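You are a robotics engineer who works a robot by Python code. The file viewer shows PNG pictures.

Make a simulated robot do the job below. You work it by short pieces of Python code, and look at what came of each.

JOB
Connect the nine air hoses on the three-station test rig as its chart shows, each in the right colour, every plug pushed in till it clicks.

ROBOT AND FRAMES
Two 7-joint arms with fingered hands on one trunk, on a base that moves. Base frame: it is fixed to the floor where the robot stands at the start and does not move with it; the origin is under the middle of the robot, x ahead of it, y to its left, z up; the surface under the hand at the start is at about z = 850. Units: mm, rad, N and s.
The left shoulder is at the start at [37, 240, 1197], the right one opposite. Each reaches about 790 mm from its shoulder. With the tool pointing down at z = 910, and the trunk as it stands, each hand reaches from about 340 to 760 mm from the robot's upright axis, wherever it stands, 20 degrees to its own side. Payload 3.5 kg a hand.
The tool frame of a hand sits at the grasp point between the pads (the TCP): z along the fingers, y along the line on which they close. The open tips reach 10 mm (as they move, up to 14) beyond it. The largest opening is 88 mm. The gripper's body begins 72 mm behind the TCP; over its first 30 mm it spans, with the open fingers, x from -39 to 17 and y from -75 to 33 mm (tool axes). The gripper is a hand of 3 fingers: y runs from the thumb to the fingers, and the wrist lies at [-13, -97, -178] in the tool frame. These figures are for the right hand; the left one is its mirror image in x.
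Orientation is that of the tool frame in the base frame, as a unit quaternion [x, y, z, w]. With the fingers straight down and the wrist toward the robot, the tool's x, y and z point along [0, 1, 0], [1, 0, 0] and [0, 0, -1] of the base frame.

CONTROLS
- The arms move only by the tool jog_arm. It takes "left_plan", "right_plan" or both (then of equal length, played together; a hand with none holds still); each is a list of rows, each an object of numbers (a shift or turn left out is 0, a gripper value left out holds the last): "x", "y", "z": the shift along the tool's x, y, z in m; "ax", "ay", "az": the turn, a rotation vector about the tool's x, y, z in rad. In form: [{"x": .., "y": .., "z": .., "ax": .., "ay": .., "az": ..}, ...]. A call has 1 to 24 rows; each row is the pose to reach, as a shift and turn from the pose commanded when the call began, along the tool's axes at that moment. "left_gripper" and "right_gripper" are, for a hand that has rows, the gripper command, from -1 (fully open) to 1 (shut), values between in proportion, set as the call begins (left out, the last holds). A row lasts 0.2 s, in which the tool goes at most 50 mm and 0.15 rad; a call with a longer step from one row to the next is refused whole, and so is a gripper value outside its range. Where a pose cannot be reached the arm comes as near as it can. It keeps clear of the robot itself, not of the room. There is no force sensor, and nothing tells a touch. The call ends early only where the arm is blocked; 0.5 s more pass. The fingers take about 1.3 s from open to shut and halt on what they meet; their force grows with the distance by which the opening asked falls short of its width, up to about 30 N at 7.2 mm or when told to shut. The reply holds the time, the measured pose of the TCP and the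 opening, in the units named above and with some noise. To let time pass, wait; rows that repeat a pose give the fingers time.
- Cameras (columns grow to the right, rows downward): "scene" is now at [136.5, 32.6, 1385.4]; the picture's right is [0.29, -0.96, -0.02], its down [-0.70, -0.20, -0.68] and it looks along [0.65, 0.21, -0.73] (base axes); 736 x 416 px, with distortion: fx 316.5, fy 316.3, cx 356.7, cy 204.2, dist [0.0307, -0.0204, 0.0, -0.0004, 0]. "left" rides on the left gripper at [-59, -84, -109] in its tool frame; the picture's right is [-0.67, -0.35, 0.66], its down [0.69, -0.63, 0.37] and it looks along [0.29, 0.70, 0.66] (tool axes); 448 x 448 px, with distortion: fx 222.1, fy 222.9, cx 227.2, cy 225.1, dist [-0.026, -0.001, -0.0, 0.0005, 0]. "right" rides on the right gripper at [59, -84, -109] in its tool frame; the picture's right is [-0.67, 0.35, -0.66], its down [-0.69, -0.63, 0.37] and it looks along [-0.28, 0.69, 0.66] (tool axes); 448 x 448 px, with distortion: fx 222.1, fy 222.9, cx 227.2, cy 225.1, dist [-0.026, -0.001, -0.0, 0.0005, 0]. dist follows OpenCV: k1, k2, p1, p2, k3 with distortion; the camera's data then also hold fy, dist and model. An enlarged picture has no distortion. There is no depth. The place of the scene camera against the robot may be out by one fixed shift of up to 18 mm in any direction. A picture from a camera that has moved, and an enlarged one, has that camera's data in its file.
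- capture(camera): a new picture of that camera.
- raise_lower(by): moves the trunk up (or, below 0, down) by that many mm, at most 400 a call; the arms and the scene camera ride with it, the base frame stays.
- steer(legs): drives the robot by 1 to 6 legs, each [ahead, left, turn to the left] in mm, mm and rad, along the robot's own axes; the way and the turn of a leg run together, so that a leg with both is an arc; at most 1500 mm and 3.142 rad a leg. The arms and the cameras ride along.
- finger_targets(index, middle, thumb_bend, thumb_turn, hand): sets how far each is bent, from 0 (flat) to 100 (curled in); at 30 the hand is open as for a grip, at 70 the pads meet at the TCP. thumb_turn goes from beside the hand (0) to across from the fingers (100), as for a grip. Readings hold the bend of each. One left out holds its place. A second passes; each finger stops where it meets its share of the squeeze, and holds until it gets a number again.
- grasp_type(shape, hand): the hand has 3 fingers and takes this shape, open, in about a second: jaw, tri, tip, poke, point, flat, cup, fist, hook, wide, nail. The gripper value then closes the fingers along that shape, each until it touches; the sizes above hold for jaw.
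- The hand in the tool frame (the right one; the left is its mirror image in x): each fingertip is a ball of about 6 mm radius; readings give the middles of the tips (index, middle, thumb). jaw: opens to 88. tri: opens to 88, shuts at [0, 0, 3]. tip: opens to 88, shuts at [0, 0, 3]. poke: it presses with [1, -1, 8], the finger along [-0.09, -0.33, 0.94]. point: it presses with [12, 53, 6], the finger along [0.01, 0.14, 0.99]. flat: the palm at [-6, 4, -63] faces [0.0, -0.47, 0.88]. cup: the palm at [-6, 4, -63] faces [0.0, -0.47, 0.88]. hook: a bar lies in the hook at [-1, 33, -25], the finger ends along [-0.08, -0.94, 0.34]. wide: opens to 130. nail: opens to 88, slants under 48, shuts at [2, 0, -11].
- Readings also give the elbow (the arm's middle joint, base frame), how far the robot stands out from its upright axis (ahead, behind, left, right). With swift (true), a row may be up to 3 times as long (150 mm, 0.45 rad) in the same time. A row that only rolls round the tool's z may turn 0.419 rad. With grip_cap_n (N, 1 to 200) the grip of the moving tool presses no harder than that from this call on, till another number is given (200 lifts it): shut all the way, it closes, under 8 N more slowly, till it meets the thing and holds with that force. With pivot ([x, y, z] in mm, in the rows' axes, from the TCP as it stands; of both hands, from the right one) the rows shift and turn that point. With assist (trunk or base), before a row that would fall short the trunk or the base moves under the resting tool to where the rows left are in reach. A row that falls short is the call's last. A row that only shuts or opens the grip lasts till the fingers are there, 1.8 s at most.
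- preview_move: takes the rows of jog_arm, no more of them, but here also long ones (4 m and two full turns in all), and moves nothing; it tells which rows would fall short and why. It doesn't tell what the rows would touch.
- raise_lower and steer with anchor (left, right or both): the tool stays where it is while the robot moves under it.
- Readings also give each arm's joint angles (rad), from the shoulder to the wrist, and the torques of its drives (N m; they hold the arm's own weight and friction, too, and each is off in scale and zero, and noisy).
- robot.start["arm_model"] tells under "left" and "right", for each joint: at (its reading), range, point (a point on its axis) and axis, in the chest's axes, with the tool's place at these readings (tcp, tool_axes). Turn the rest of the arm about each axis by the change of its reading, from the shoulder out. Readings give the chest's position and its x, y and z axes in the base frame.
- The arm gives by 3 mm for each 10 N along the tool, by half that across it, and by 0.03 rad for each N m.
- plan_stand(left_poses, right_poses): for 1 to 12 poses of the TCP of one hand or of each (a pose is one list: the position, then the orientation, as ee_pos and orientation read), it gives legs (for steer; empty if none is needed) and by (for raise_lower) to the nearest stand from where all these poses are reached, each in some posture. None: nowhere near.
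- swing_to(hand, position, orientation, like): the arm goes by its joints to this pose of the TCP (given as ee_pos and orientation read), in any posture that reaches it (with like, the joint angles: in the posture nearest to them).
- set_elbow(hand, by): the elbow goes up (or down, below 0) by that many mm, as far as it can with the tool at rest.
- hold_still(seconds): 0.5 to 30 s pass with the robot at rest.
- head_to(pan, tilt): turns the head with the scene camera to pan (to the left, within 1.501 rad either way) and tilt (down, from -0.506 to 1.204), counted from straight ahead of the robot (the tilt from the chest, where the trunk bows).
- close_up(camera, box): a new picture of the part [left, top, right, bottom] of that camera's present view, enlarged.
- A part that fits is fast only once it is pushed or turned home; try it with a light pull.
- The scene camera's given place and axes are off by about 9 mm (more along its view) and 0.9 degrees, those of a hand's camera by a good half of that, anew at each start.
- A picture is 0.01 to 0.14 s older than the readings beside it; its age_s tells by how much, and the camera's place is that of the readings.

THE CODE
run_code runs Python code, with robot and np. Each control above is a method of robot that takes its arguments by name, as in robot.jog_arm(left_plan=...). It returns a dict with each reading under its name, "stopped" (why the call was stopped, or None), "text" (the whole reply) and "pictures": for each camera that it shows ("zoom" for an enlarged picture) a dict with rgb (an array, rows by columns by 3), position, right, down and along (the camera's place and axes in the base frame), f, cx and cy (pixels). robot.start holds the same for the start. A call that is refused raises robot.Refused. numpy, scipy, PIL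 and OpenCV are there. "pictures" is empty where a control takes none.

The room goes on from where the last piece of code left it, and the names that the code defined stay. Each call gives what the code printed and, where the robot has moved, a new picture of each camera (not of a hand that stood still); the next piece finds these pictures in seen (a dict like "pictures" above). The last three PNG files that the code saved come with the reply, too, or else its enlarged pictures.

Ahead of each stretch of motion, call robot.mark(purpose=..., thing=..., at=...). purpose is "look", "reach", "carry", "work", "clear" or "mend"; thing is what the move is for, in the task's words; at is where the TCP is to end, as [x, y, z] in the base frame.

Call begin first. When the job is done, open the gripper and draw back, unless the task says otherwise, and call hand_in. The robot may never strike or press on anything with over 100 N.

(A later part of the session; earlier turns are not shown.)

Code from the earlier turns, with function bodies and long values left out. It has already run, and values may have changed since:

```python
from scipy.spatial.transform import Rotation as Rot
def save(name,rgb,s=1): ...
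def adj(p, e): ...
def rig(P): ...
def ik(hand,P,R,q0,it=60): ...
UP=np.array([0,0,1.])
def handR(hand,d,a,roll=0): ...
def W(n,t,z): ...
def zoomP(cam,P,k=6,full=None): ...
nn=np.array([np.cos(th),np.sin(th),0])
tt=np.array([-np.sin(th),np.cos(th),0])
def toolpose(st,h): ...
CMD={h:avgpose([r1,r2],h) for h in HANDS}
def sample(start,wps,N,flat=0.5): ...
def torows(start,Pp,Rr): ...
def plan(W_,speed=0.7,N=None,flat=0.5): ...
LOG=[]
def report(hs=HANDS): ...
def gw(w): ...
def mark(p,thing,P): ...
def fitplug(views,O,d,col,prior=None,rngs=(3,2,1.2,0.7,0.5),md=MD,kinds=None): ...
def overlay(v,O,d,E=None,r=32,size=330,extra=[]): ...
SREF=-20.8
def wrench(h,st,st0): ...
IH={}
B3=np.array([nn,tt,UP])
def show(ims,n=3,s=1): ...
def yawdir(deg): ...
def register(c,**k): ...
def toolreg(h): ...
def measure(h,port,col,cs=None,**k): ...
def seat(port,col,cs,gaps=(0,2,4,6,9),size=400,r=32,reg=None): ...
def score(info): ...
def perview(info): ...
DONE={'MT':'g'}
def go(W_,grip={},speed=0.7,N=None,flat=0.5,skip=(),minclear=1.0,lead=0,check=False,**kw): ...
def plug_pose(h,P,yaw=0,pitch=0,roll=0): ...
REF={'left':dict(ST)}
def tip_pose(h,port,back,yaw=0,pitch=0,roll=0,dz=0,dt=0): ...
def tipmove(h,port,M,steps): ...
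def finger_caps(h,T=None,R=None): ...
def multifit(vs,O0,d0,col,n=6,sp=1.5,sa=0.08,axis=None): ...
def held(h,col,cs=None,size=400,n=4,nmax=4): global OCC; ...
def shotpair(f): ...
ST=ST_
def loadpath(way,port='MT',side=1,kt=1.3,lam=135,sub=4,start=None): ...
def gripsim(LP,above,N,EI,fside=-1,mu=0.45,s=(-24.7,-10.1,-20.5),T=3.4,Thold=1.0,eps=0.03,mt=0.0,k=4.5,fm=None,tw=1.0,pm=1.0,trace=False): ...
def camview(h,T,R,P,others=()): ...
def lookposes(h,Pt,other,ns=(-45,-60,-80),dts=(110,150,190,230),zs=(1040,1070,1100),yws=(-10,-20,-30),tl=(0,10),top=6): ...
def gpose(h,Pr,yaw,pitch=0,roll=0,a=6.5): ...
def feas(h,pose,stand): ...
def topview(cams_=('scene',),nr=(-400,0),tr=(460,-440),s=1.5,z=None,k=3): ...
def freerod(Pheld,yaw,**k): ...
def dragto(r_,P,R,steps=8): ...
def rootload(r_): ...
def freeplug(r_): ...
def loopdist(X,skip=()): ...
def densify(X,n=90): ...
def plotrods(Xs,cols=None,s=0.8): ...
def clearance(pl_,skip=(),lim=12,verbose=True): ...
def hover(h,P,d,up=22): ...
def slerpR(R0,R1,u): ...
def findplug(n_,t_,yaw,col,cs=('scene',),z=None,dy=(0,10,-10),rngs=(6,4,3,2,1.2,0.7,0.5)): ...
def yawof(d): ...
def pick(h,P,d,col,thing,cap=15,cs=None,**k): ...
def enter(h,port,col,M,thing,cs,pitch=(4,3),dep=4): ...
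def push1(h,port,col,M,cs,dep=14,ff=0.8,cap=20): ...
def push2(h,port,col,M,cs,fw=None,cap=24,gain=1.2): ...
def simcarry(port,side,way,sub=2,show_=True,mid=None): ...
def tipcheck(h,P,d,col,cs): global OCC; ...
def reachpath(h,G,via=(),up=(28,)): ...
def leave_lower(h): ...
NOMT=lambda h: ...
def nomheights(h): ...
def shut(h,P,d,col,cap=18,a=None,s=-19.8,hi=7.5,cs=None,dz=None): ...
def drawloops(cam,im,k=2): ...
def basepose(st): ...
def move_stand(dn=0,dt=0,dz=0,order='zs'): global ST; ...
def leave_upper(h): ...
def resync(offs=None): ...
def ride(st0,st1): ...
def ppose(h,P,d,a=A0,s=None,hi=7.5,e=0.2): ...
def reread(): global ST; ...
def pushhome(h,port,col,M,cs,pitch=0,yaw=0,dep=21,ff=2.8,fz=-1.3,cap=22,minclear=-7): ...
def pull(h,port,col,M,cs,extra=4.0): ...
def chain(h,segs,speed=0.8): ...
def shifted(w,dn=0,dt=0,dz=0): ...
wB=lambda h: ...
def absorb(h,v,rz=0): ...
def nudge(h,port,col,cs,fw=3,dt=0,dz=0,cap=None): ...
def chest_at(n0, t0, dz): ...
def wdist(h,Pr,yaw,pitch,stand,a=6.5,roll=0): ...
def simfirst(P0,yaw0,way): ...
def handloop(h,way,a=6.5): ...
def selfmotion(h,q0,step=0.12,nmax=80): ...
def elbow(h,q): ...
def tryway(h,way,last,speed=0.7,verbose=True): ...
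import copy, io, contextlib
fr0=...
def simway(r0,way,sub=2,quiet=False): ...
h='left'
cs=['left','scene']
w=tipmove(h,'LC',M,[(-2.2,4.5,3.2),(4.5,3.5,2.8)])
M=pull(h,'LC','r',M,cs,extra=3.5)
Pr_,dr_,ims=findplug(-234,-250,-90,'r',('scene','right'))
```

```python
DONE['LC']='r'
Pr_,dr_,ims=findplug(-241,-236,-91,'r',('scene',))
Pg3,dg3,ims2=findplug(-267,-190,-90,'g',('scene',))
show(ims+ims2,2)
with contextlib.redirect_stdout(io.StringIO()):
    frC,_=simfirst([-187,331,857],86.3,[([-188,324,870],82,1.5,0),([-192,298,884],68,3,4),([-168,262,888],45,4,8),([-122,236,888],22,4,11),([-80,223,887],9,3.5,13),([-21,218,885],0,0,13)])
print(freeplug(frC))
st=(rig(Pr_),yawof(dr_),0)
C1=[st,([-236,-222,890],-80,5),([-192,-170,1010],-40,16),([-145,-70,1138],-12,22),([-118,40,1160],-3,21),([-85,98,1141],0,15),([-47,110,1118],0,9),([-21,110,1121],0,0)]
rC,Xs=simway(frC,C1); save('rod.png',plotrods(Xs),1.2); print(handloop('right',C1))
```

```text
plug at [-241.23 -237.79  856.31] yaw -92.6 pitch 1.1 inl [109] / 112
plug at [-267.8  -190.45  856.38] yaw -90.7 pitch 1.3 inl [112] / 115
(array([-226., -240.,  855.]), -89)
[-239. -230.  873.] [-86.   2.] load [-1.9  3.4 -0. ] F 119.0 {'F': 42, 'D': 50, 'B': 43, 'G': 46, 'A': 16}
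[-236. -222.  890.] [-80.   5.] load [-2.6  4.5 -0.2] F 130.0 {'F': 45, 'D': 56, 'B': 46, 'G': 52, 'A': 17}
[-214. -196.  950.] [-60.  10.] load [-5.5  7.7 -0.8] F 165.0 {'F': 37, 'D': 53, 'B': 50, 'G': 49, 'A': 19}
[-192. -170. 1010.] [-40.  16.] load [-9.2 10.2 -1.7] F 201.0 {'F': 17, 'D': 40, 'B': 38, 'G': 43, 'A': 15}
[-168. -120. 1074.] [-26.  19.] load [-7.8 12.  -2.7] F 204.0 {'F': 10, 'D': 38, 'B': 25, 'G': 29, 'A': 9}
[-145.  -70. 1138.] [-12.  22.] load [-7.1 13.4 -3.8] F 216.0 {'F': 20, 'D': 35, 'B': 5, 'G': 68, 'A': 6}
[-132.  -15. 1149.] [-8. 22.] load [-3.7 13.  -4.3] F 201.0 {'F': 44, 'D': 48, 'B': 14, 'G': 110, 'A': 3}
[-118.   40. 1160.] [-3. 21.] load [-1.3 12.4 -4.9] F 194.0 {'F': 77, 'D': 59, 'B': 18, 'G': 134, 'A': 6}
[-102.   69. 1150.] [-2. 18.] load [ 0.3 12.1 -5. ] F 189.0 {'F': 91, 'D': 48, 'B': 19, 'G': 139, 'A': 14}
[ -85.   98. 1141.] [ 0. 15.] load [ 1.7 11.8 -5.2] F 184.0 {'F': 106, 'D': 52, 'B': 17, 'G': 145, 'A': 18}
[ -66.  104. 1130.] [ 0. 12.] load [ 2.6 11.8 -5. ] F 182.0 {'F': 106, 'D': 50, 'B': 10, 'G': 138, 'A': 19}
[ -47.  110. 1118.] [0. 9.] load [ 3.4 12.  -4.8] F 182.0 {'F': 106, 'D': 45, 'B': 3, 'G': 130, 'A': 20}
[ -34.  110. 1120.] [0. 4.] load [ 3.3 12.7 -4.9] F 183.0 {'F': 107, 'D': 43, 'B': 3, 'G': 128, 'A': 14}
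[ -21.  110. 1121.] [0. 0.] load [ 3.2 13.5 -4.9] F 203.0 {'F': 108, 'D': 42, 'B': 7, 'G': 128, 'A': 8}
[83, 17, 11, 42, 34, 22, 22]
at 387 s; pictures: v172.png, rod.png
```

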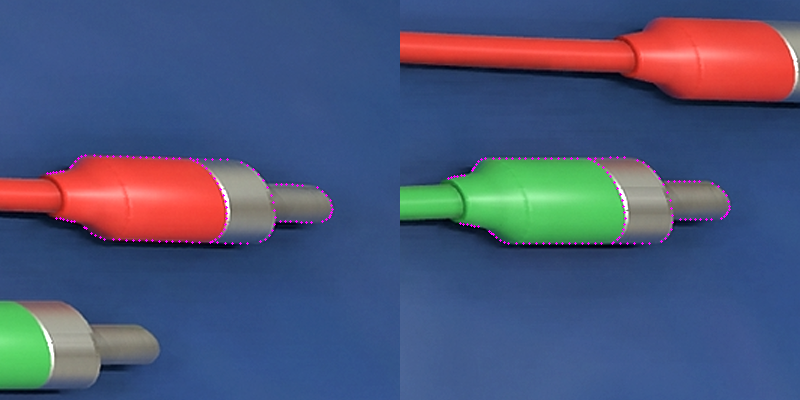

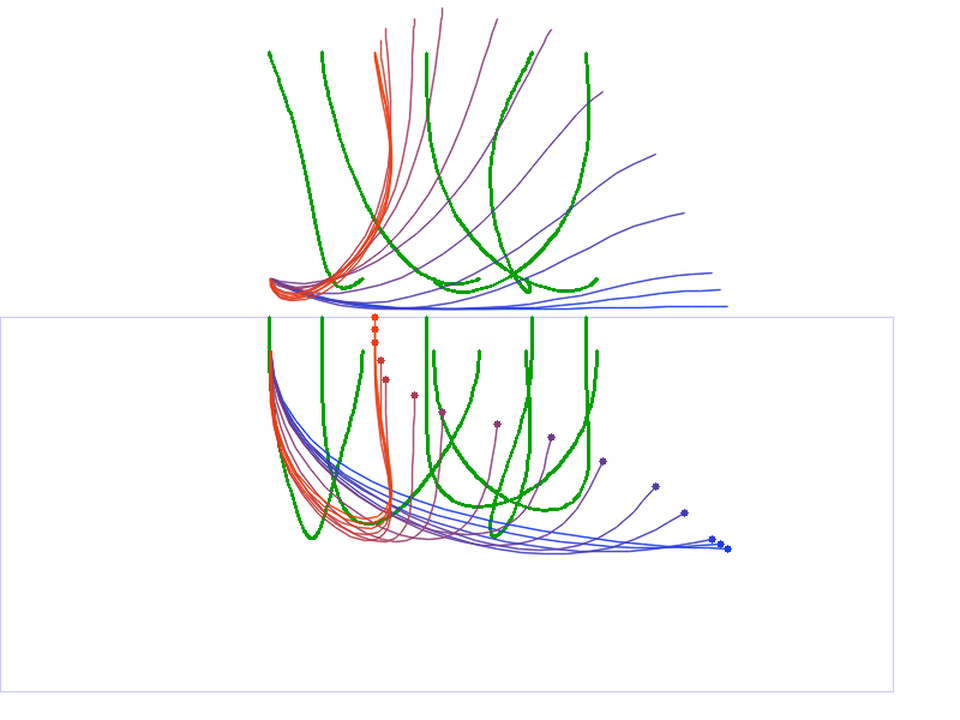

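```python
def ikS(h,T,R,q,stand):
    c,p=chest_at(*stand); C=B3.T@Rot.from_euler('y',p,degrees=True).as_matrix(); cW=W(*c)
    return ik(h,C.T@(T-cW),C.T@R,q)
def follow(h,start,ws,q,stand,N=24,pr=True):
    Ps,Rs,_=sample(start,ws,N,0.6); bad=[]; qs=[]
    for i,(T,R) in enumerate(zip(Ps,Rs)):
        q,ok=ikS(h,T,R,q,stand); qs.append(q)
        if not ok: bad.append(i+1)
    if pr: print('   bad',bad,'end q',q.round(2),'max step',np.abs(np.diff(qs,axis=0)).max(0).round(2))
    return q,bad
def wposes(h,way,a=7):
    out=[]
    for p,*an in way:
        T,R=gpose(h,p,*an,a=a) if len(an)==3 else gpose(h,p,*an,0,a=a); out.append((W(*T),B3.T@R))
    return out
C2=[st,([-242,-218,890],-86,5),([-228,-145,1005],-60,15),([-182,-45,1122],-32,22),([-125,55,1160],-9,22),([-85,102,1141],0,16),([-47,110,1118],0,10),([-21,110,1121],0,0)]
rC,Xs=simway(frC,C2); print(handloop('right',C2))
stE=([-147.7,-300.6,856.7],-78.8,0)
E2=[stE,([-170,-292,880],-81,3),([-222,-245,920],-76,7),([-218,-160,1020],-50,16),([-165,-65,1125],-20,23),([-105,-8,1148],-3,20),([-47,0,1118],0,11),([-21,0,1121],0,0)]
rE,Xs=simway(fr0,E2); print(handloop('right',E2))
for stand in [(-635,110,130),(-645,120,110),(-630,90,150)]:
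    print(stand,[wdist('right',p,y,pt,stand,a=9) for p,y,pt in C2],[wdist('right',p,y,pt,stand,a=9) for p,y,pt in E2])
    sh=nn*(stand[0]+567)+tt*(stand[1]-202)+UP*(stand[2]-15); s0=(CMD['right'][0]+sh,CMD['right'][1]); q=np.array(ST['right_joint angles'])
    wc=wposes('right',C2,9); q,_=follow('right',s0,[(wc[0][0]+UP*30,wc[0][1]),wc[0]],q,stand); print('   pick',q.round(2)); q,_=follow('right',wc[0],wc[1:],q,stand)
    we=wposes('right',E2,9); q,_=follow('right',wc[-1],wposes('right',[([-90,80,1185],-3,4),([-125,-120,1170],-20,3),([-135,-260,1020],-60,0),([-147,-300,890],-78,0)])+[we[0]],q,stand); q,_=follow('right',we[0],we[1:],q,stand)
```

```text
[-242. -228.  873.] [-89.   2.] load [-1.1  3.4 -0. ] F 117.0 {'F': 42, 'D': 51, 'B': 44, 'G': 46, 'A': 16}
[-242. -218.  890.] [-86.   5.] load [-0.9  4.5 -0.1] F 126.0 {'F': 46, 'D': 58, 'B': 49, 'G': 54, 'A': 18}
[-235. -182.  948.] [-73.  10.] load [-1.2  7.5 -0.6] F 146.0 {'F': 47, 'D': 66, 'B': 60, 'G': 58, 'A': 24}
[-228. -145. 1005.] [-60.  15.] load [-3.1  9.7 -1.4] F 169.0 {'F': 40, 'D': 68, 'B': 60, 'G': 60, 'A': 27}
[-205.  -95. 1064.] [-46.  18.] load [-3.2 11.6 -2.4] F 185.0 {'F': 36, 'D': 67, 'B': 53, 'G': 50, 'A': 28}
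[-182.  -45. 1122.] [-32.  22.] load [-2.9 12.2 -3.5] F 192.0 {'F': 55, 'D': 71, 'B': 36, 'G': 90, 'A': 15}
[-154.    5. 1141.] [-20.  22.] load [-1.3 12.3 -4.2] F 191.0 {'F': 70, 'D': 72, 'B': 34, 'G': 128, 'A': 17}
[-125.   55. 1160.] [-9. 22.] load [-0.1 11.9 -5. ] F 190.0 {'F': 95, 'D': 66, 'B': 26, 'G': 147, 'A': 12}
[-105.   78. 1150.] [-4. 19.] load [ 1.  11.7 -5.1] F 186.0 {'F': 102, 'D': 52, 'B': 23, 'G': 147, 'A': 16}
[ -85.  102. 1141.] [ 0. 16.] load [ 1.9 11.4 -5.2] F 183.0 {'F': 109, 'D': 56, 'B': 17, 'G': 145, 'A': 18}
[ -66.  106. 1130.] [ 0. 13.] load [ 2.7 11.6 -5. ] F 182.0 {'F': 107, 'D': 51, 'B': 10, 'G': 137, 'A': 20}
[ -47.  110. 1118.] [ 0. 10.] load [ 3.5 11.8 -4.8] F 182.0 {'F': 106, 'D': 45, 'B': 2, 'G': 128, 'A': 21}
[ -34.  110. 1120.] [0. 5.] load [ 3.4 12.7 -4.8] F 183.0 {'F': 107, 'D': 43, 'B': 3, 'G': 128, 'A': 15}
[ -21.  110. 1121.] [0. 0.] load [ 3.2 13.5 -4.9] F 203.0 {'F': 108, 'D': 42, 'B': 7, 'G': 128, 'A': 8}
[82, 26, 26, 44, 37, 22, 22]
[-159. -296.  868.] [-80.   2.] load [-0.8  3.1 -0. ] F 117.0 {'F': 22, 'D': 24, 'B': 29, 'G': 21, 'A': 5}
[-170. -292.  880.] [-81.   3.] load [-0.6  4.  -0. ] F 125.0 {'F': 24, 'D': 27, 'B': 30, 'G': 23, 'A': 5}
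[-196. -268.  900.] [-78.   5.] load [-0.4  5.4 -0.2] F 132.0 {'F': 35, 'D': 42, 'B': 37, 'G': 39, 'A': 6}
[-222. -245.  920.] [-76.   7.] load [-0.5  6.4 -0.4] F 138.0 {'F': 47, 'D': 60, 'B': 44, 'G': 57, 'A': 7}
[-220. -202.  970.] [-63.  12.] load [-1.1  8.4 -1.1] F 150.0 {'F': 53, 'D': 71, 'B': 53, 'G': 64, 'A': 10}
[-218. -160. 1020.] [-50.  16.] load [-2.6 10.2 -1.9] F 166.0 {'F': 50, 'D': 75, 'B': 56, 'G': 66, 'A': 12}
[-192. -112. 1072.] [-35.  20.] load [-3.  11.9 -2.9] F 184.0 {'F': 36, 'D': 65, 'B': 51, 'G': 44, 'A': 13}
[-165.  -65. 1125.] [-20.  23.] load [-2.6 12.2 -4. ] F 191.0 {'F': 33, 'D': 57, 'B': 35, 'G': 72, 'A': 7}
[-135.  -36. 1136.] [-12.  22.] load [-1.4 12.2 -4.4] F 190.0 {'F': 26, 'D': 49, 'B': 30, 'G': 87, 'A': 7}
[-105.   -8. 1148.] [-3. 20.] load [-0.6 12.2 -4.8] F 191.0 {'F': 25, 'D': 37, 'B': 21, 'G': 93, 'A': 6}
[ -76.   -4. 1133.] [-2. 16.] load [ 0.3 12.4 -4.5] F 189.0 {'F': 19, 'D': 23, 'B': 21, 'G': 81, 'A': 8}
[ -47.    0. 1118.] [ 0. 11.] load [ 1.1 12.8 -4.2] F 189.0 {'F': 30, 'D': 7, 'B': 19, 'G': 68, 'A': 10}
[ -34.    0. 1120.] [0. 6.] load [ 0.8 13.7 -4.2] F 190.0 {'F': 32, 'D': 4, 'B': 13, 'G': 70, 'A': 7}
[ -21.    0. 1121.] [0. 0.] load [ 0.6 14.6 -4.3] F 208.0 {'F': 35, 'D': 1, 'B': 7, 'G': 71, 'A': 4}
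[128, 94, 32, 29, 37, 20, 20]
(-635, 110, 130) [420, 392, 323, 330, 418, 496, 553, 607] [511, 473, 394, 327, 351, 441, 532, 591]
   bad [] end q [ 0.37  1.08 -1.05  1.77  0.45 -1.03  1.5 ] max step [0.03 0.06 0.03 0.05 0.15 0.07 0.18]
   pick [ 0.37  1.08 -1.05  1.77  0.45 -1.03  1.5 ]
   bad [] end q [ 1.5   0.16 -1.    0.27  2.26 -1.42 -0.96] max step [0.08 0.12 0.03 0.28 0.19 0.12 0.23]
   bad [] end q [ 0.59  1.04 -1.12  1.28  0.83 -0.5   0.7 ] max step [0.07 0.13 0.03 0.22 0.17 0.08 0.17]
   bad [] end q [ 1.38  0.52 -1.11  0.67  2.39 -1.42 -0.94] max step [0.09 0.13 0.05 0.27 0.21 0.14 0.26]
(-645, 120, 110) [414, 385, 320, 333, 422, 499, 555, 611] [508, 470, 390, 327, 356, 447, 536, 596]
   bad [] end q [ 0.4   1.13 -1.03  1.8   0.51 -1.03  1.48] max step [0.03 0.05 0.02 0.05 0.14 0.07 0.17]
   pick [ 0.4   1.13 -1.03  1.8   0.51 -1.03  1.48]
   bad [24] end q [ 1.56  0.16 -1.01  0.19  2.32 -1.47 -0.98] max step [0.08 0.12 0.03 0.28 0.17 0.12 0.21]
   bad [] end q [ 0.65  1.09 -1.17  1.31  0.9  -0.49  0.68] max step [0.06 0.13 0.03 0.24 0.17 0.08 0.17]
   bad [] end q [ 1.43  0.52 -1.11  0.59  2.43 -1.49 -0.95] max step [0.08 0.13 0.05 0.27 0.21 0.15 0.25]
(-630, 90, 150) [430, 402, 332, 336, 423, 501, 558, 612] [515, 478, 401, 333, 354, 443, 534, 592]
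   bad [] end q [ 0.36  1.   -1.07  1.72  0.4  -1.06  1.53] max step [0.03 0.06 0.03 0.06 0.16 0.08 0.19]
   pick [ 0.36  1.   -1.07  1.72  0.4  -1.06  1.53]
   bad [24] end q [ 1.46  0.13 -1.07  0.3   2.27 -1.34 -0.97] max step [0.08 0.14 0.06 0.34 0.22 0.12 0.26]
   bad [] end q [ 0.59  0.98 -1.17  1.25  0.71 -0.49  0.82] max step [0.08 0.15 0.05 0.32 0.18 0.08 0.18]
   bad [] end q [ 1.37  0.47 -1.17  0.63  2.4  -1.36 -0.97] max step [0.09 0.13 0.05 0.27 0.25 0.15 0.28]
at 387 s; pictures: none, as the robot has not moved
```

```python
for stand in [(-605,115,130),(-600,120,140),(-592,120,160),(-612,125,115)]:
    print(stand,[wdist('right',p,y,pt,stand,a=9) for p,y,pt in C2],[wdist('right',p,y,pt,stand,a=9) for p,y,pt in E2])
    sh=nn*(stand[0]+567)+tt*(stand[1]-202)+UP*(stand[2]-15); s0=(CMD['right'][0]+sh,CMD['right'][1]); q=np.array(ST['right_joint angles'])
    wc=wposes('right',C2,9); q,_=follow('right',s0,[(wc[0][0]+UP*30,wc[0][1]),wc[0]],q,stand); q,_=follow('right',wc[0],wc[1:],q,stand)
    we=wposes('right',E2,9); q,_=follow('right',wc[-1],wposes('right',[([-90,80,1185],-3,4),([-125,-120,1170],-20,3),([-135,-260,1020],-60,0),([-147,-300,890],-78,0)])+[we[0]],q,stand); q,_=follow('right',we[0],we[1:],q,stand)
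h='left'
wl=leave_lower('left')+[(W(-110,320,940),handR('left',yawdir(25),np.radians(6),-np.radians(7))),(W(-150,430,965),handR('left',yawdir(55),np.radians(6)))]
pl_=plan({'left':wl},speed=0.85); print(len(pl_['left'][0]),clearance(pl_,('LC',)))
print(robot.preview_move(left_plan=torows(CMD[h],*pl_[h]))['text'][:100])
```

```text
(-605, 115, 130) [401, 371, 297, 300, 388, 465, 522, 577] [490, 452, 373, 301, 322, 411, 501, 561]
   bad [] end q [ 0.3   1.13 -1.04  1.85  0.39 -1.05  1.56] max step [0.04 0.06 0.02 0.06 0.16 0.08 0.19]
   bad [] end q [ 1.38  0.4  -1.08  0.84  2.16 -1.3  -0.7 ] max step [0.09 0.1  0.02 0.22 0.18 0.09 0.22]
   bad [] end q [ 0.5   1.1  -1.07  1.41  0.73 -0.52  0.8 ] max step [0.08 0.12 0.03 0.18 0.18 0.08 0.18]
   bad [] end q [ 1.32  0.67 -1.13  0.99  2.32 -1.33 -0.81] max step [0.09 0.12 0.05 0.24 0.2  0.12 0.24]
(-600, 120, 140) [408, 377, 300, 298, 384, 461, 519, 573] [496, 458, 378, 304, 320, 408, 499, 558]
   bad [] end q [ 0.27  1.11 -1.03  1.82  0.36 -1.01  1.55] max step [0.04 0.06 0.03 0.06 0.16 0.07 0.2 ]
   bad [] end q [ 1.36  0.42 -1.11  0.87  2.17 -1.26 -0.71] max step [0.09 0.1  0.03 0.22 0.19 0.09 0.22]
   bad [] end q [ 0.49  1.09 -1.09  1.37  0.71 -0.48  0.79] max step [0.08 0.12 0.04 0.17 0.19 0.08 0.19]
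   bad [] end q [ 1.3   0.69 -1.15  1.02  2.33 -1.3  -0.84] max step [0.1  0.12 0.06 0.24 0.21 0.13 0.25]
(-592, 120, 160) [421, 389, 308, 298, 381, 459, 517, 571] [506, 468, 389, 311, 320, 405, 497, 555]
   bad [] end q [ 0.24  1.07 -1.03  1.76  0.3  -0.97  1.54] max step [0.05 0.06 0.03 0.06 0.17 0.07 0.21]
   bad [] end q [ 1.33  0.42 -1.15  0.89  2.17 -1.21 -0.74] max step [0.09 0.1  0.03 0.22 0.21 0.1  0.24]
   bad [] end q [ 0.46  1.04 -1.1   1.31  0.65 -0.44  0.79] max step [0.09 0.12 0.06 0.18 0.2  0.08 0.2 ]
   bad [] end q [ 1.27  0.69 -1.19  1.03  2.33 -1.24 -0.87] max step [0.1  0.12 0.06 0.24 0.23 0.13 0.26]
(-612, 125, 115) [396, 366, 294, 301, 389, 466, 523, 578] [488, 450, 370, 300, 324, 414, 504, 564]
   bad [] end q [ 0.32  1.18 -1.03  1.88  0.43 -1.04  1.54] max step [0.04 0.06 0.02 0.06 0.15 0.07 0.19]
   bad [] end q [ 1.41  0.42 -1.06  0.83  2.19 -1.34 -0.7 ] max step [0.09 0.11 0.02 0.23 0.17 0.09 0.21]
   bad [] end q [ 0.52  1.14 -1.08  1.42  0.8  -0.52  0.75] max step [0.07 0.12 0.03 0.17 0.18 0.08 0.18]
   bad [] end q [ 1.34  0.69 -1.1   0.97  2.34 -1.38 -0.81] max step [0.09 0.12 0.05 0.24 0.19 0.12 0.23]
14 17.97311177446189
every row is in reach
left fingertips at the last pose, as now bent (base frame): [[314.0, 572.0, 96
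at 387 s; pictures: scene
```

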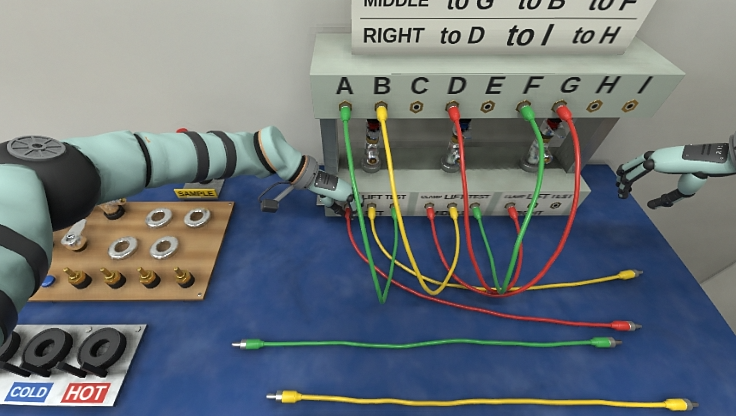

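```python
mark('clear','red hose plug in LEFT CLAMP port',wl[-1][0])
go({'left':wl},grip={'left':gw(24)},speed=0.85,lead=2,skip=('LC',),minclear=0)
s_=seat('LC','r',['scene','left'])
mark('reach','red hose, free plug (for port C)',Pr_)
move_stand(dn=-37,dt=-86,dz=120)
Pr_,dr_,ims=findplug(-241.2,-237.8,-92.6,'r',('scene',))
show(s_[3]+ims,3)
```

```text
clearance: [(9.9, ('left', 'thumbbase', 'base'), 1)]
left at [-152.3  431.7  965. ] off [-2.3  1.7  0. ] [ 0.3 -0.2  0.1] w 24.9 q [ 2.15  1.25 -2.57  2.3   0.42 -0.51  1.78] elbow [-330.  635. 1369.]
SEAT LC gap 0.22 side [0.02 0.01] yaw,pitch [-0.2 -0.1] inl [72, 68]
left at [-189.3  339.8 1088.9] off [-2.3  1.7  0. ] [ 0.5 -0.7  0.1] w 24.9 q [ 1.57  1.4  -1.92  2.23  0.94 -0.69  1.16] elbow [-408.  599. 1417.]
right at [-154.8 -315.8 1157.6] off [-0.   0.3 -1.2] [ 0.8 -0.1  0.6] w 23.7 q [ 0.5   1.56 -0.47  1.66  2.25 -1.15 -0.49] elbow [-509. -416. 1342.]
base [-603.5  120.3] heading -0.33 chest [-632.   111.2 1331.3] [-405.0, 49.0]
plug at [-240.98 -237.5   856.26] yaw -93.1 pitch 1.8 inl [109] / 119
at 395 s; pictures: scene, right, left, v173.png
```

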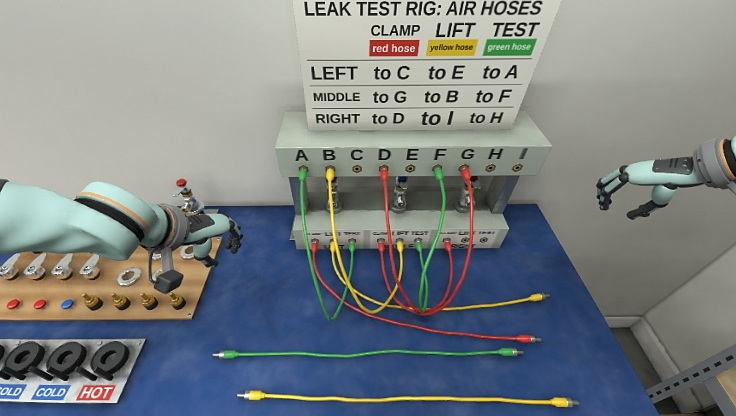

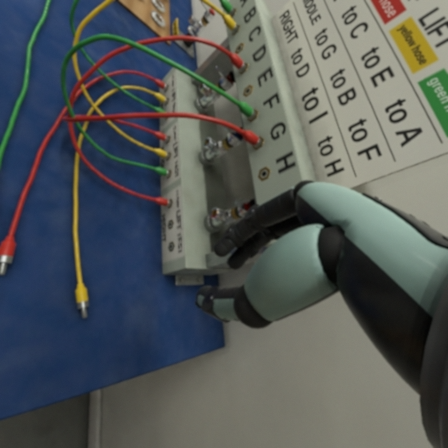

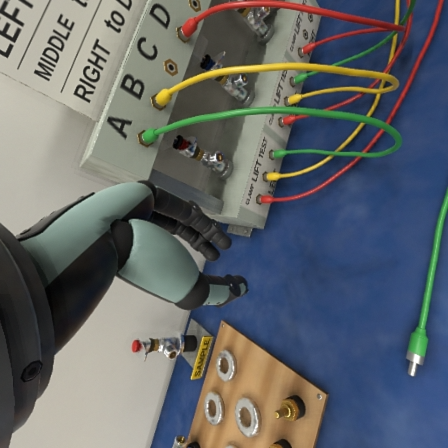

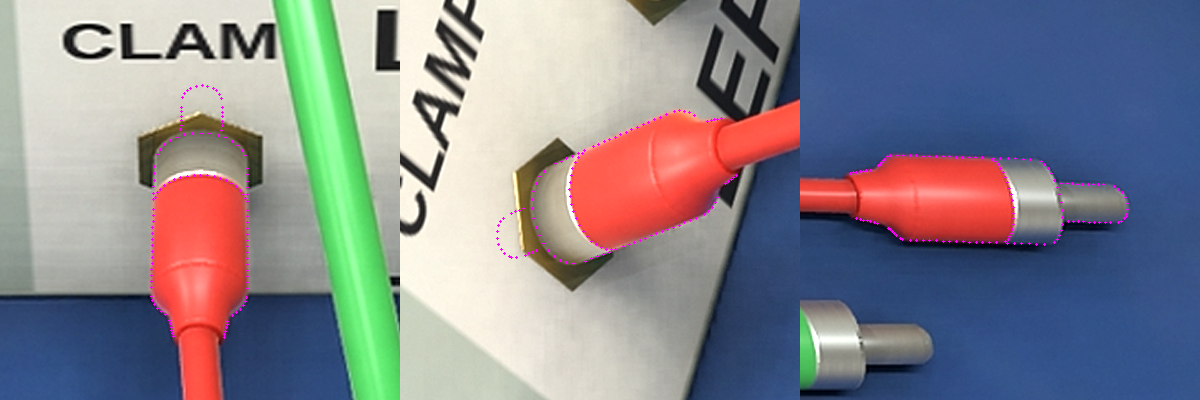

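```python
h='right'; Pr_=W(-241.1,-237.65,856.5); dr_=yawdir(-92.7)
GR_=ppose(h,Pr_,dr_,a=np.radians(6.5),s=-19)
mark('reach','red hose, free plug (for port C)',GR_[0])
mid=(W(-205,-268,990),slerpR(CMD[h][1],GR_[1],0.62))
go({h:[mid,(GR_[0]+UP*45,GR_[1]),(GR_[0]+UP*20,GR_[1])]},speed=0.85,grip={h:gw(24)})
Pr2,dr2,L,side,ims=tipcheck(h,Pr_,dr_,'r',['right','scene']); print(B3@(toolreg(h)[0]-CMD[h][0]),nomheights(h))
show(ims,2)
```

```text
right at [-238.8 -233.3  881.4] off [1.7 5.8 0.5] [0.7 0.3 0.6] w 23.7 q [ 0.02  1.   -0.61  1.92  0.51 -1.07  1.2 ] elbow [-566. -366. 1158.]
plug at [-241.3  -237.1   856.88] yaw -91.9 pitch -0.4 inl [46, 48] / 120
   in tool [-2.4 -3.4 24.6] [-0.99  0.    0.11] | s [-30.5 -16.7 -25.4] side [ 20.7  21.5 -15.6] above [19.6 21.9 22.1] e=21.2 heights [27.4 29.6 29.9]
[2.75 6.78 0.26] [28.04 30.14 30.07]
at 398 s; pictures: scene, right, left, v174.png
```

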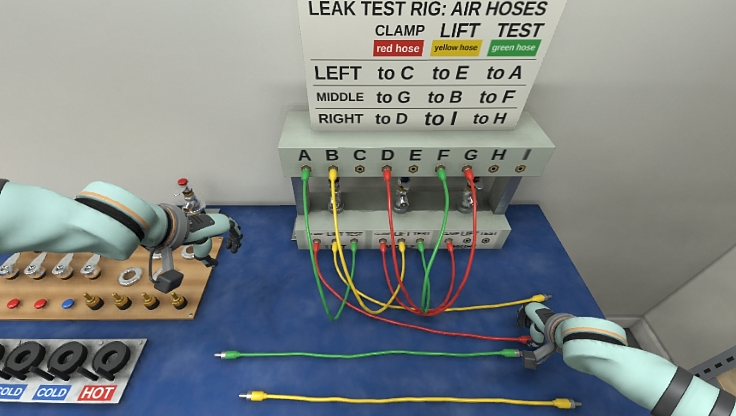

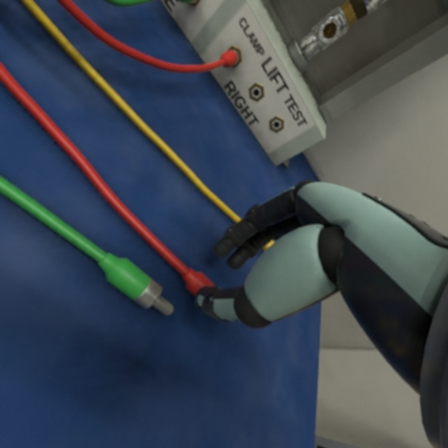

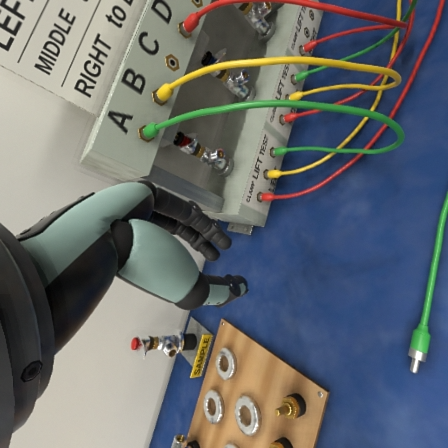

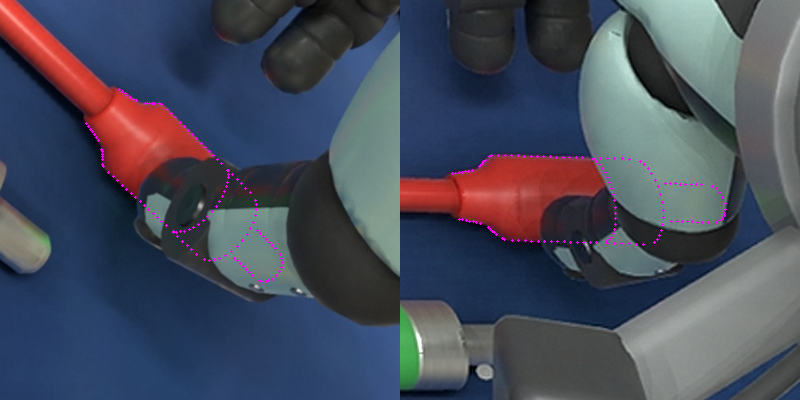

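```python
report(); print(rig(basepose(ST)[0]),np.degrees(ST['robot x, y, heading'][2]-np.arctan2(nn[1],nn[0])))
absorb('right',(2.7,6.6,0.4),0.1)
eL=B3@(toolpose(ST,'left')[0]-CMD['left'][0]); absorb('left',eL-np.array([-2.3,1.7,0]))
Pr_=(Pr_+Pr2)/2; Pr_[2]=856.5; dr_=yawdir(-92.4)
GR_=ppose(h,Pr_,dr_,a=np.radians(6.5),s=-19)
go({h:[(GR_[0]+UP*10,GR_[1]),GR_]},N=3,minclear=-1)
Pr2,dr2,L,side,ims=tipcheck(h,Pr_,dr_,'r',['right','scene']); print(B3@(toolreg(h)[0]-CMD[h][0]),nomheights(h))
show(ims,2)
```

```text
left at [-187.   345.  1086.3] off [ 0.   6.9 -2.6] [ 0.2 -0.4  0.1] w 24.9 q [ 1.57  1.4  -1.92  2.23  0.94 -0.69  1.16] elbow [-408.  599. 1417.]
right at [-238.8 -233.3  881.4] off [1.7 5.8 0.5] [0.7 0.3 0.6] w 23.7 q [ 0.02  1.   -0.61  1.92  0.51 -1.07  1.2 ] elbow [-566. -366. 1158.]
[-603.3   120.75    0.  ] -0.26919597488592106
right at [-242.1 -238.4  861.5] off [-1.6  0.4  0.6] [0.6 0.2 0.5] w 23.7 q [ 0.    0.98 -0.62  1.85  0.46 -0.99  1.18] elbow [-567. -363. 1148.]
plug at [-241.36 -237.14  856.65] yaw -92.9 pitch 0.1 inl [53, 56] / 127
   in tool [1.8 0.5 4.2] [-1.   -0.02  0.1 ] | s [-24.4 -10.6 -18.6] side [ 16.8  17.8 -19.4] above [-0.3  1.9  2.2] e=1.4 heights [7.2 9.4 9.8]
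[-1.33  0.33  0.13] [ 8.14 10.26 10.16]
at 399 s; pictures: scene, right, v175.png
```

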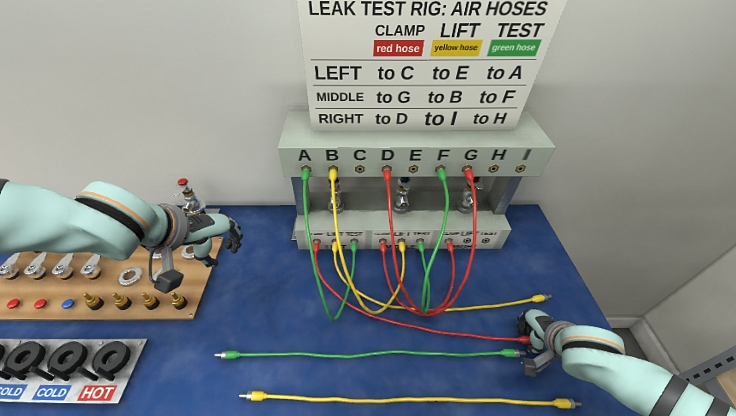

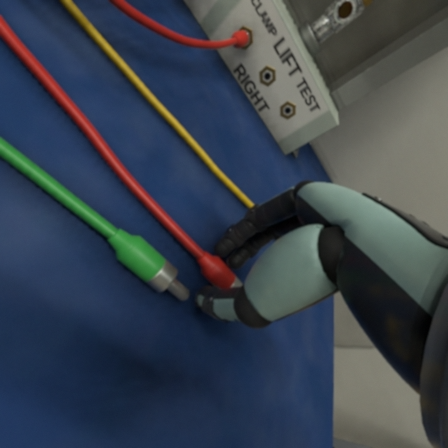

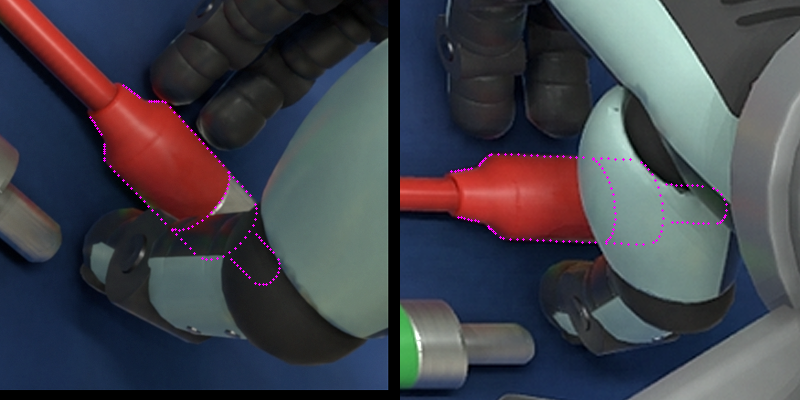

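```python
r=shut('right',Pr2,dr2,'r',cap=23,s=-18,cs=['right','scene'])
print(ST['right_bend'],wrench('right',ST,LOG[-2])); show(r[-1],2)
IH[h]=(np.array([2.6,-1.5,4.2]),np.array([-0.991,0.0,0.13]))
last=tip_pose('right','C',13,0,11)
wayC=[([-242,-233,866],-91,1.5)]+C2[1:6]
ws,ok=tryway(h,wayC,last); print(clearance(plan({h:ws})))
```

```text
correct along 1.1 side 0.0 dz -0.6
right at [-243.3 -239.3  861.4] off [-2.8  0.6  1.2] [ 0.6 -0.2  0.5] w 11.0 q [-0.    0.98 -0.62  1.85  0.44 -0.99  1.19] elbow [-572. -364. 1147.]
   fit 78.8 of 103; next other pose [(47.4, array([ 4.8,  0.4, -6.3]))]
right holds at [-243.42 -237.1   856.41] yaw -95.1 pitch 1.7 inl {'right': 47, 'scene': 40} w 11.0
   in tool [ 3.3 -1.4  3.7] [-1.   -0.05  0.07] | s [-22.6  -9.  -17.5] side [ 10.5  11.  -10.4] above [-0.   1.9  2. ] e=1.3 heights [7.3 9.6 9.3]
   tips [[4.6, 9.2, 3.6], [-9.1, 9.1, 2.7], [0.3, -11.9, 2.0]] [ 8.1 10.2 10. ]
[68.0, 67.0, 64.0, 100.0] (array([-2.49, -1.07,  2.64]), array([ 0.16, -0.23,  0.1 ]))
23 rows; mine True [ 1.14  0.48 -0.85  1.29  1.71 -1.28 -0.48] | every row is in reach
15.218945927032149
at 400 s; pictures: scene, right, v176.png
```

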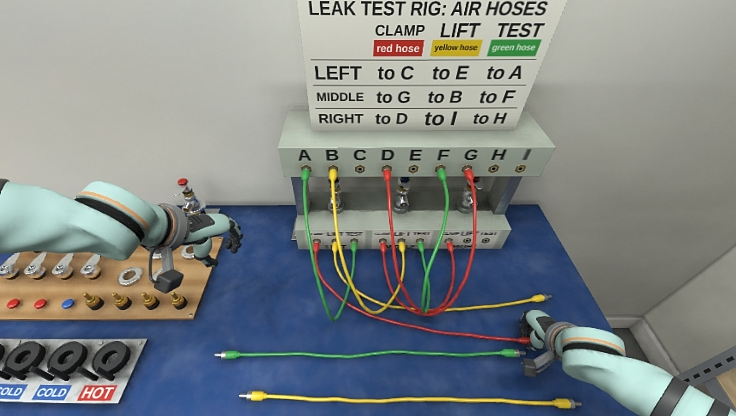

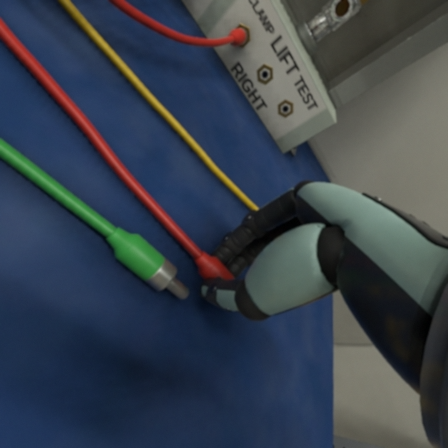

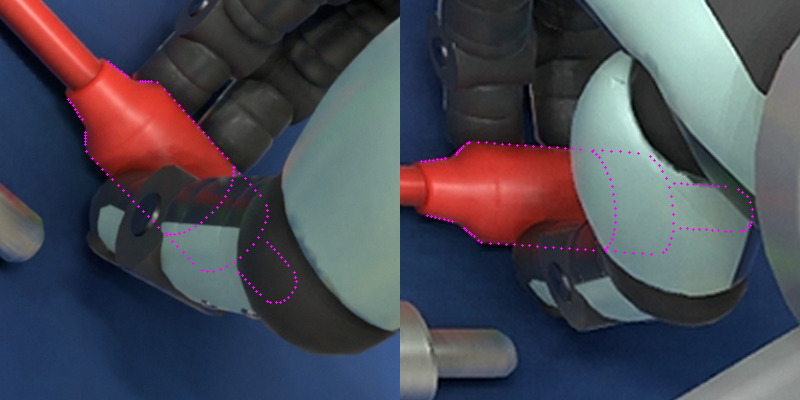

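```python
mark('carry','red hose plug to port C',last[0])
IH[h]=(np.array([3.0,-1.5,4.0]),np.array([-0.994,-0.02,0.105]))
go({h:[plug_pose(h,W(-242.5,-234,866),-92,1.5),plug_pose(h,W(-242,-218,890),-86,5)]},N=4,lead=1,minclear=-5)
O,d,ims=held(h,'r',['right','scene'],n=6); print(np.array(ST['right_fingertips']))
show(ims,2)
```

```text
right at [-243.2 -220.9  894.6] off [-2.9 -0.9  0.1] [ 0.5 -0.   0.7] w 8.2 q [ 0.03  1.03 -0.64  1.99  0.49 -1.1   1.12] elbow [-561. -373. 1164.]
   fit 57.3 of 110; next other pose [(55.7, array([ 1.6, -1.8, -5.2]))]
right holds at [-244.11 -217.8   890.73] yaw -92.8 pitch 21.0 inl {'right': 33, 'scene': 31} w 8.2
   in tool [ 3.5 -1.1  2.9] [-0.97 -0.14 -0.19] | s [-23.5 -11.9 -16.1] side [10.  12.1 -8.9] above [-0.2 -2.7  0. ] e=-0.5 heights [40.8 42.6 43.1]
[[  4.6   9.2   3.6]
 [ -7.4   9.6   3.9]
 [  0.2 -10.6   2. ]]
at 403 s; pictures: scene, right, v177.png
```

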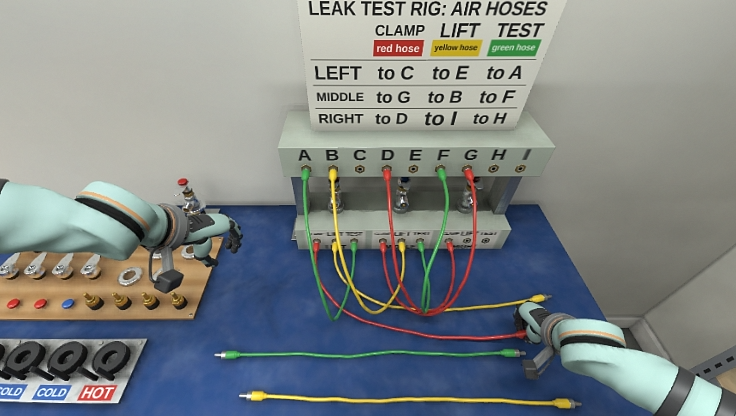

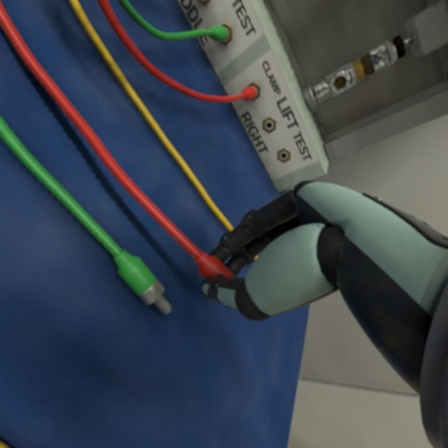

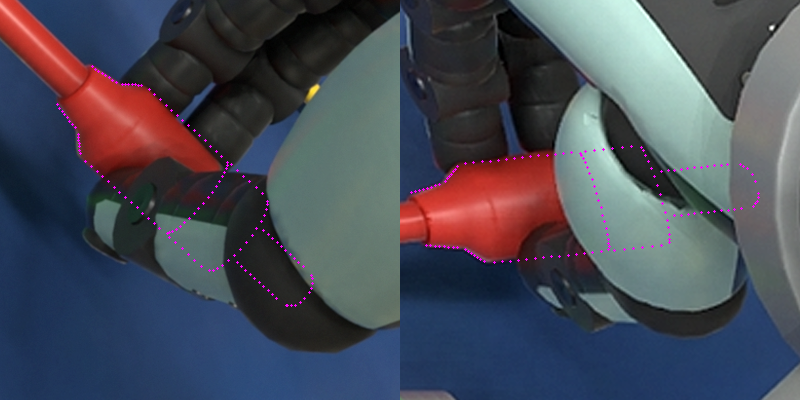

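```python
Tn,Rn=toolreg(h)
reg={c:register(c,near=O,nmax=5,verbose=False) for c in ['right','scene']}
vs=[adj(zoomP('right',O-d*22,k=4),reg['right']),adj(zoomP('scene',O-d*22,k=6),reg['scene'])]
OCC=finger_caps(h); res=[]
for tl in (12,8,4,0,-5,-11):
    for yy in (0.05,-0.03,-0.12):
        di=np.array([-np.cos(np.radians(tl)),yy,np.sin(np.radians(tl))]); di/=np.linalg.norm(di); d0=Rn@di; P0=Tn+Rn@np.array([3.2,-1.3,3.8])
        O_,d_,info=fitplug(vs,P0-d0*SREF,d0,'r',rngs=(2,1.2,0.7,0.5),prior=lambda O,d:(d-d0)/0.01)
        res.append((score(info),tl,yy,((O_+d_*SREF-Tn)@Rn).round(1),perview(info),O_,d_))
OCC=[]
res.sort(key=lambda r:-r[0])
for r in res[:8]: print(r[:5])
show([overlay(v,res[0][5],res[0][6],r=40,size=600)*1.4 for v in vs],2)
```

```text
(65.60636149777139, 4, -0.03, array([ 3.4, -0.3,  4.7]), [36, 38])
(62.07811448427913, 0, -0.03, array([ 3.4, -0.4,  4.4]), [36, 35])
(58.28543553985335, -5, -0.12, array([ 3.8, -1.3,  3.3]), [47, 15])
(53.58195904169323, 8, 0.05, array([3.3, 0.3, 5.3]), [31, 30])
(50.015345658844154, 8, -0.03, array([ 3.3, -0.2,  5.2]), [19, 36])
(48.31351583363367, -11, -0.12, array([ 3.5, -0.6,  3.8]), [19, 34])
(47.03549214124831, 4, 0.05, array([3.6, 0.2, 4.7]), [19, 31])
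(44.16302042229234, 0, -0.12, array([ 3.8, -1.3,  3.4]), [32, 16])
at 403 s; pictures: v178.png
```

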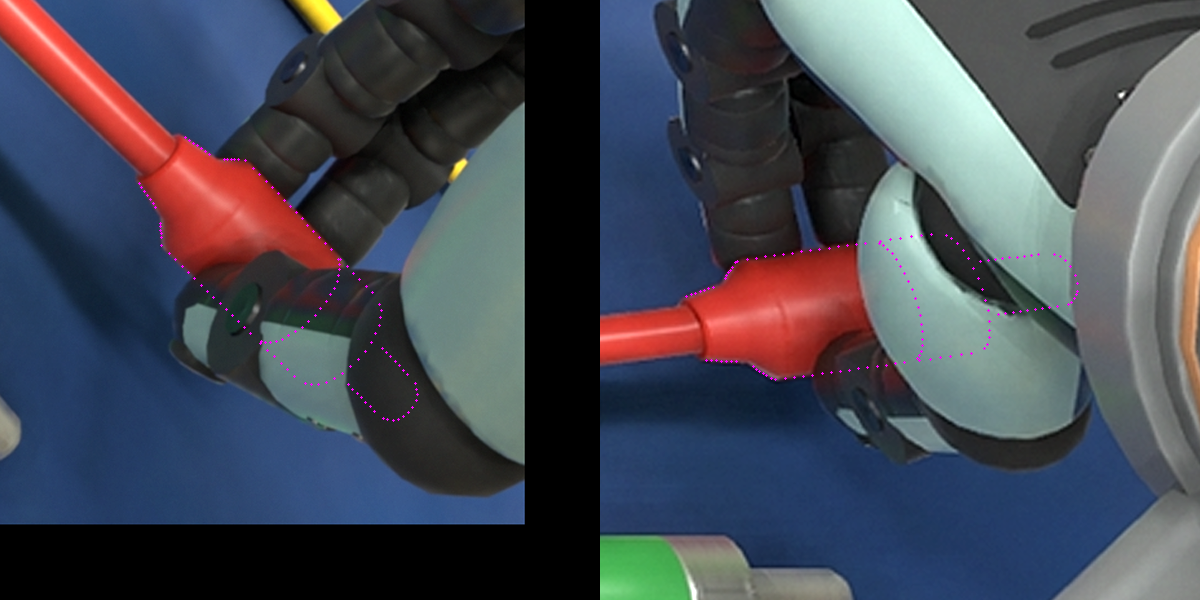

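```python
IH[h]=(np.array([3.4,-1.0,4.4]),np.array([-0.997,-0.02,0.07]))
last=tip_pose('right','C',13,0,14)
wayC=[([-228,-145,1005],-61,17),([-182,-45,1122],-32,25),([-125,55,1160],-9,25),([-85,102,1140],0,19)]
ws,ok=tryway(h,wayC,last); assert ok
mark('carry','red hose plug to port C',last[0])
go({h:ws},speed=0.65,flat=0.6,grip={h:1},grip_cap_n=27,lead=1)
cs=['right','scene','left']
M=measure(h,'C','r',cs,n=8); show(M['ims'],3)
```

```text
21 rows; mine True [ 1.15  0.47 -0.85  1.27  1.74 -1.29 -0.52] | every row is in reach
   loops: [(20.0, ('right', 'thumbip', 'D'), 23)]
right at [ -50.5  109.8 1122.3] off [-4.9 -1.3  4.8] [ 0.4 -0.3  0.6] w 7.9 q [ 1.15  0.52 -0.87  1.33  1.76 -1.28 -0.5 ] elbow [-293. -191. 1249.]
   fit 89.6 of 158; next other pose [(61.5, array([-4.2, -6.4,  7.8]))]
right holds at [ -51.99  109.59 1115.67] yaw 1.5 pitch 16.6 inl {'right': 30, 'scene': 45, 'left': 26} w 7.9
   in tool [ 3.  -0.4  4.4] [-1.   -0.    0.03] | s [-22.4 -10.4 -18.2] side [  9.6  10.  -10.8] above [0.7 0.8 2.3] e=1.5 heights [266.8 270.3 269.5]
   C tip [-17.98   0.51   4.92] collar [-32.06   0.13   0.73] | tcp off [-4.93 -1.05  3.24]
at 408 s; pictures: scene, right, v179.png
```

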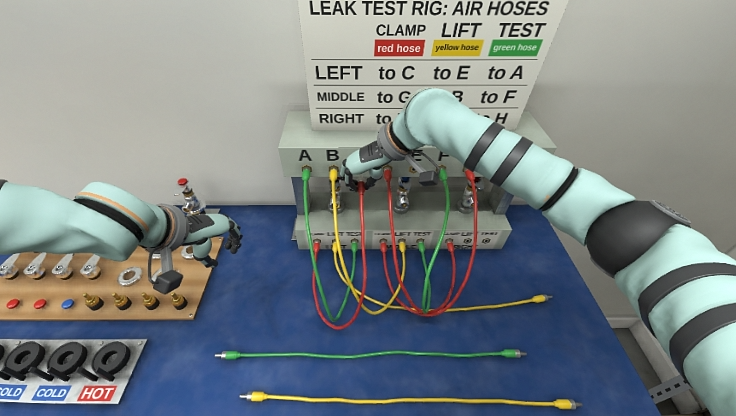

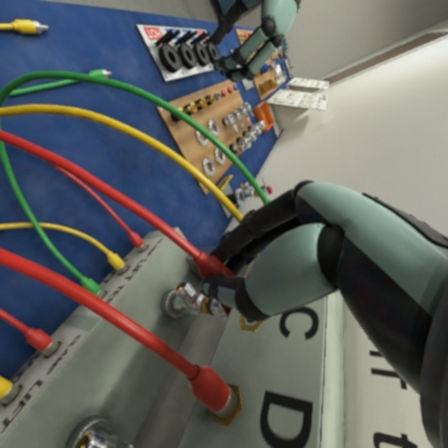

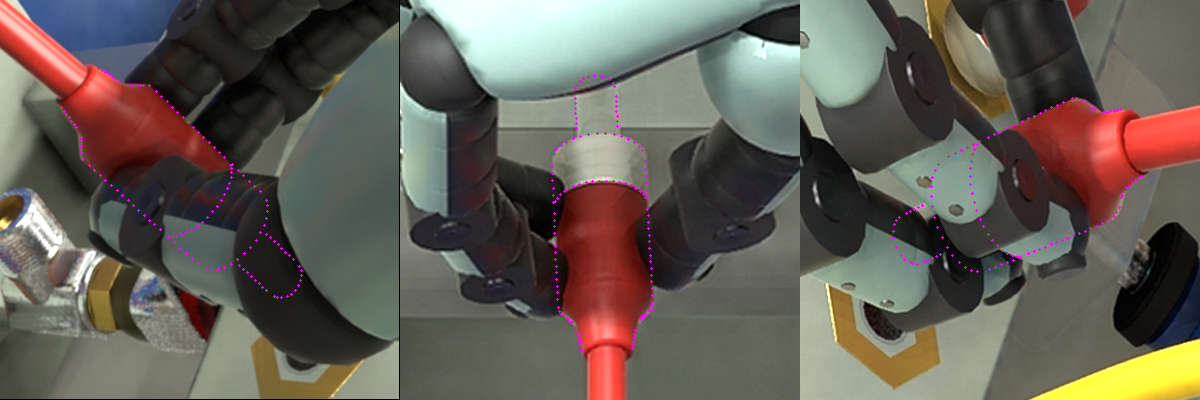

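```python
mark('work','red hose plug into port C',tipmove(h,'C',M,[(15,0,0)])[0][0]); REF[h]=dict(ST)
w=tipmove(h,'C',M,[(-10,0.5,11),(-3.5,0,6)])
w[1]=(w[1][0]+tt*0.6-UP*0.5,w[1][1])
go({h:w},N=4,skip=('C',),minclear=0)
M=measure(h,'C','r',cs,n=8); print(wrench(h,ST,REF[h])); show(M['ims'],3)
```

```text
loops: [(19.0, ('right', 'thumbip', 'D'), 2)]
right at [ -36.7  111.9 1121.7] off [-5.2 -0.1  3.6] [ 0.8 -0.1  0.7] w 7.9 q [ 1.24  0.42 -0.85  1.02  1.98 -1.43 -0.55] elbow [-283. -155. 1271.]
   fit 105.6 of 153; next other pose [(47.4, array([ 0.2,  3.1, -4.8]))]
right holds at [ -38.25  111.11 1116.81] yaw 0.3 pitch 7.3 inl {'right': 36, 'scene': 57, 'left': 30} w 7.9
   in tool [ 3.3 -0.6  3.9] [-1.    0.    0.01] | s [-22.  -10.  -17.8] side [  9.9  10.2 -10.6] above [0.2 0.  1.8] e=1.0 heights [267.9 269.2 269.7]
   C tip [-3.04  1.32  0.43] collar [-17.62   1.23  -1.43] | tcp off [-3.96 -0.27  2.95]
(array([ 0.86, -1.07, -1.06]), array([0.29, 0.1 , 0.09]))
at 409 s; pictures: scene, right, v180.png
```

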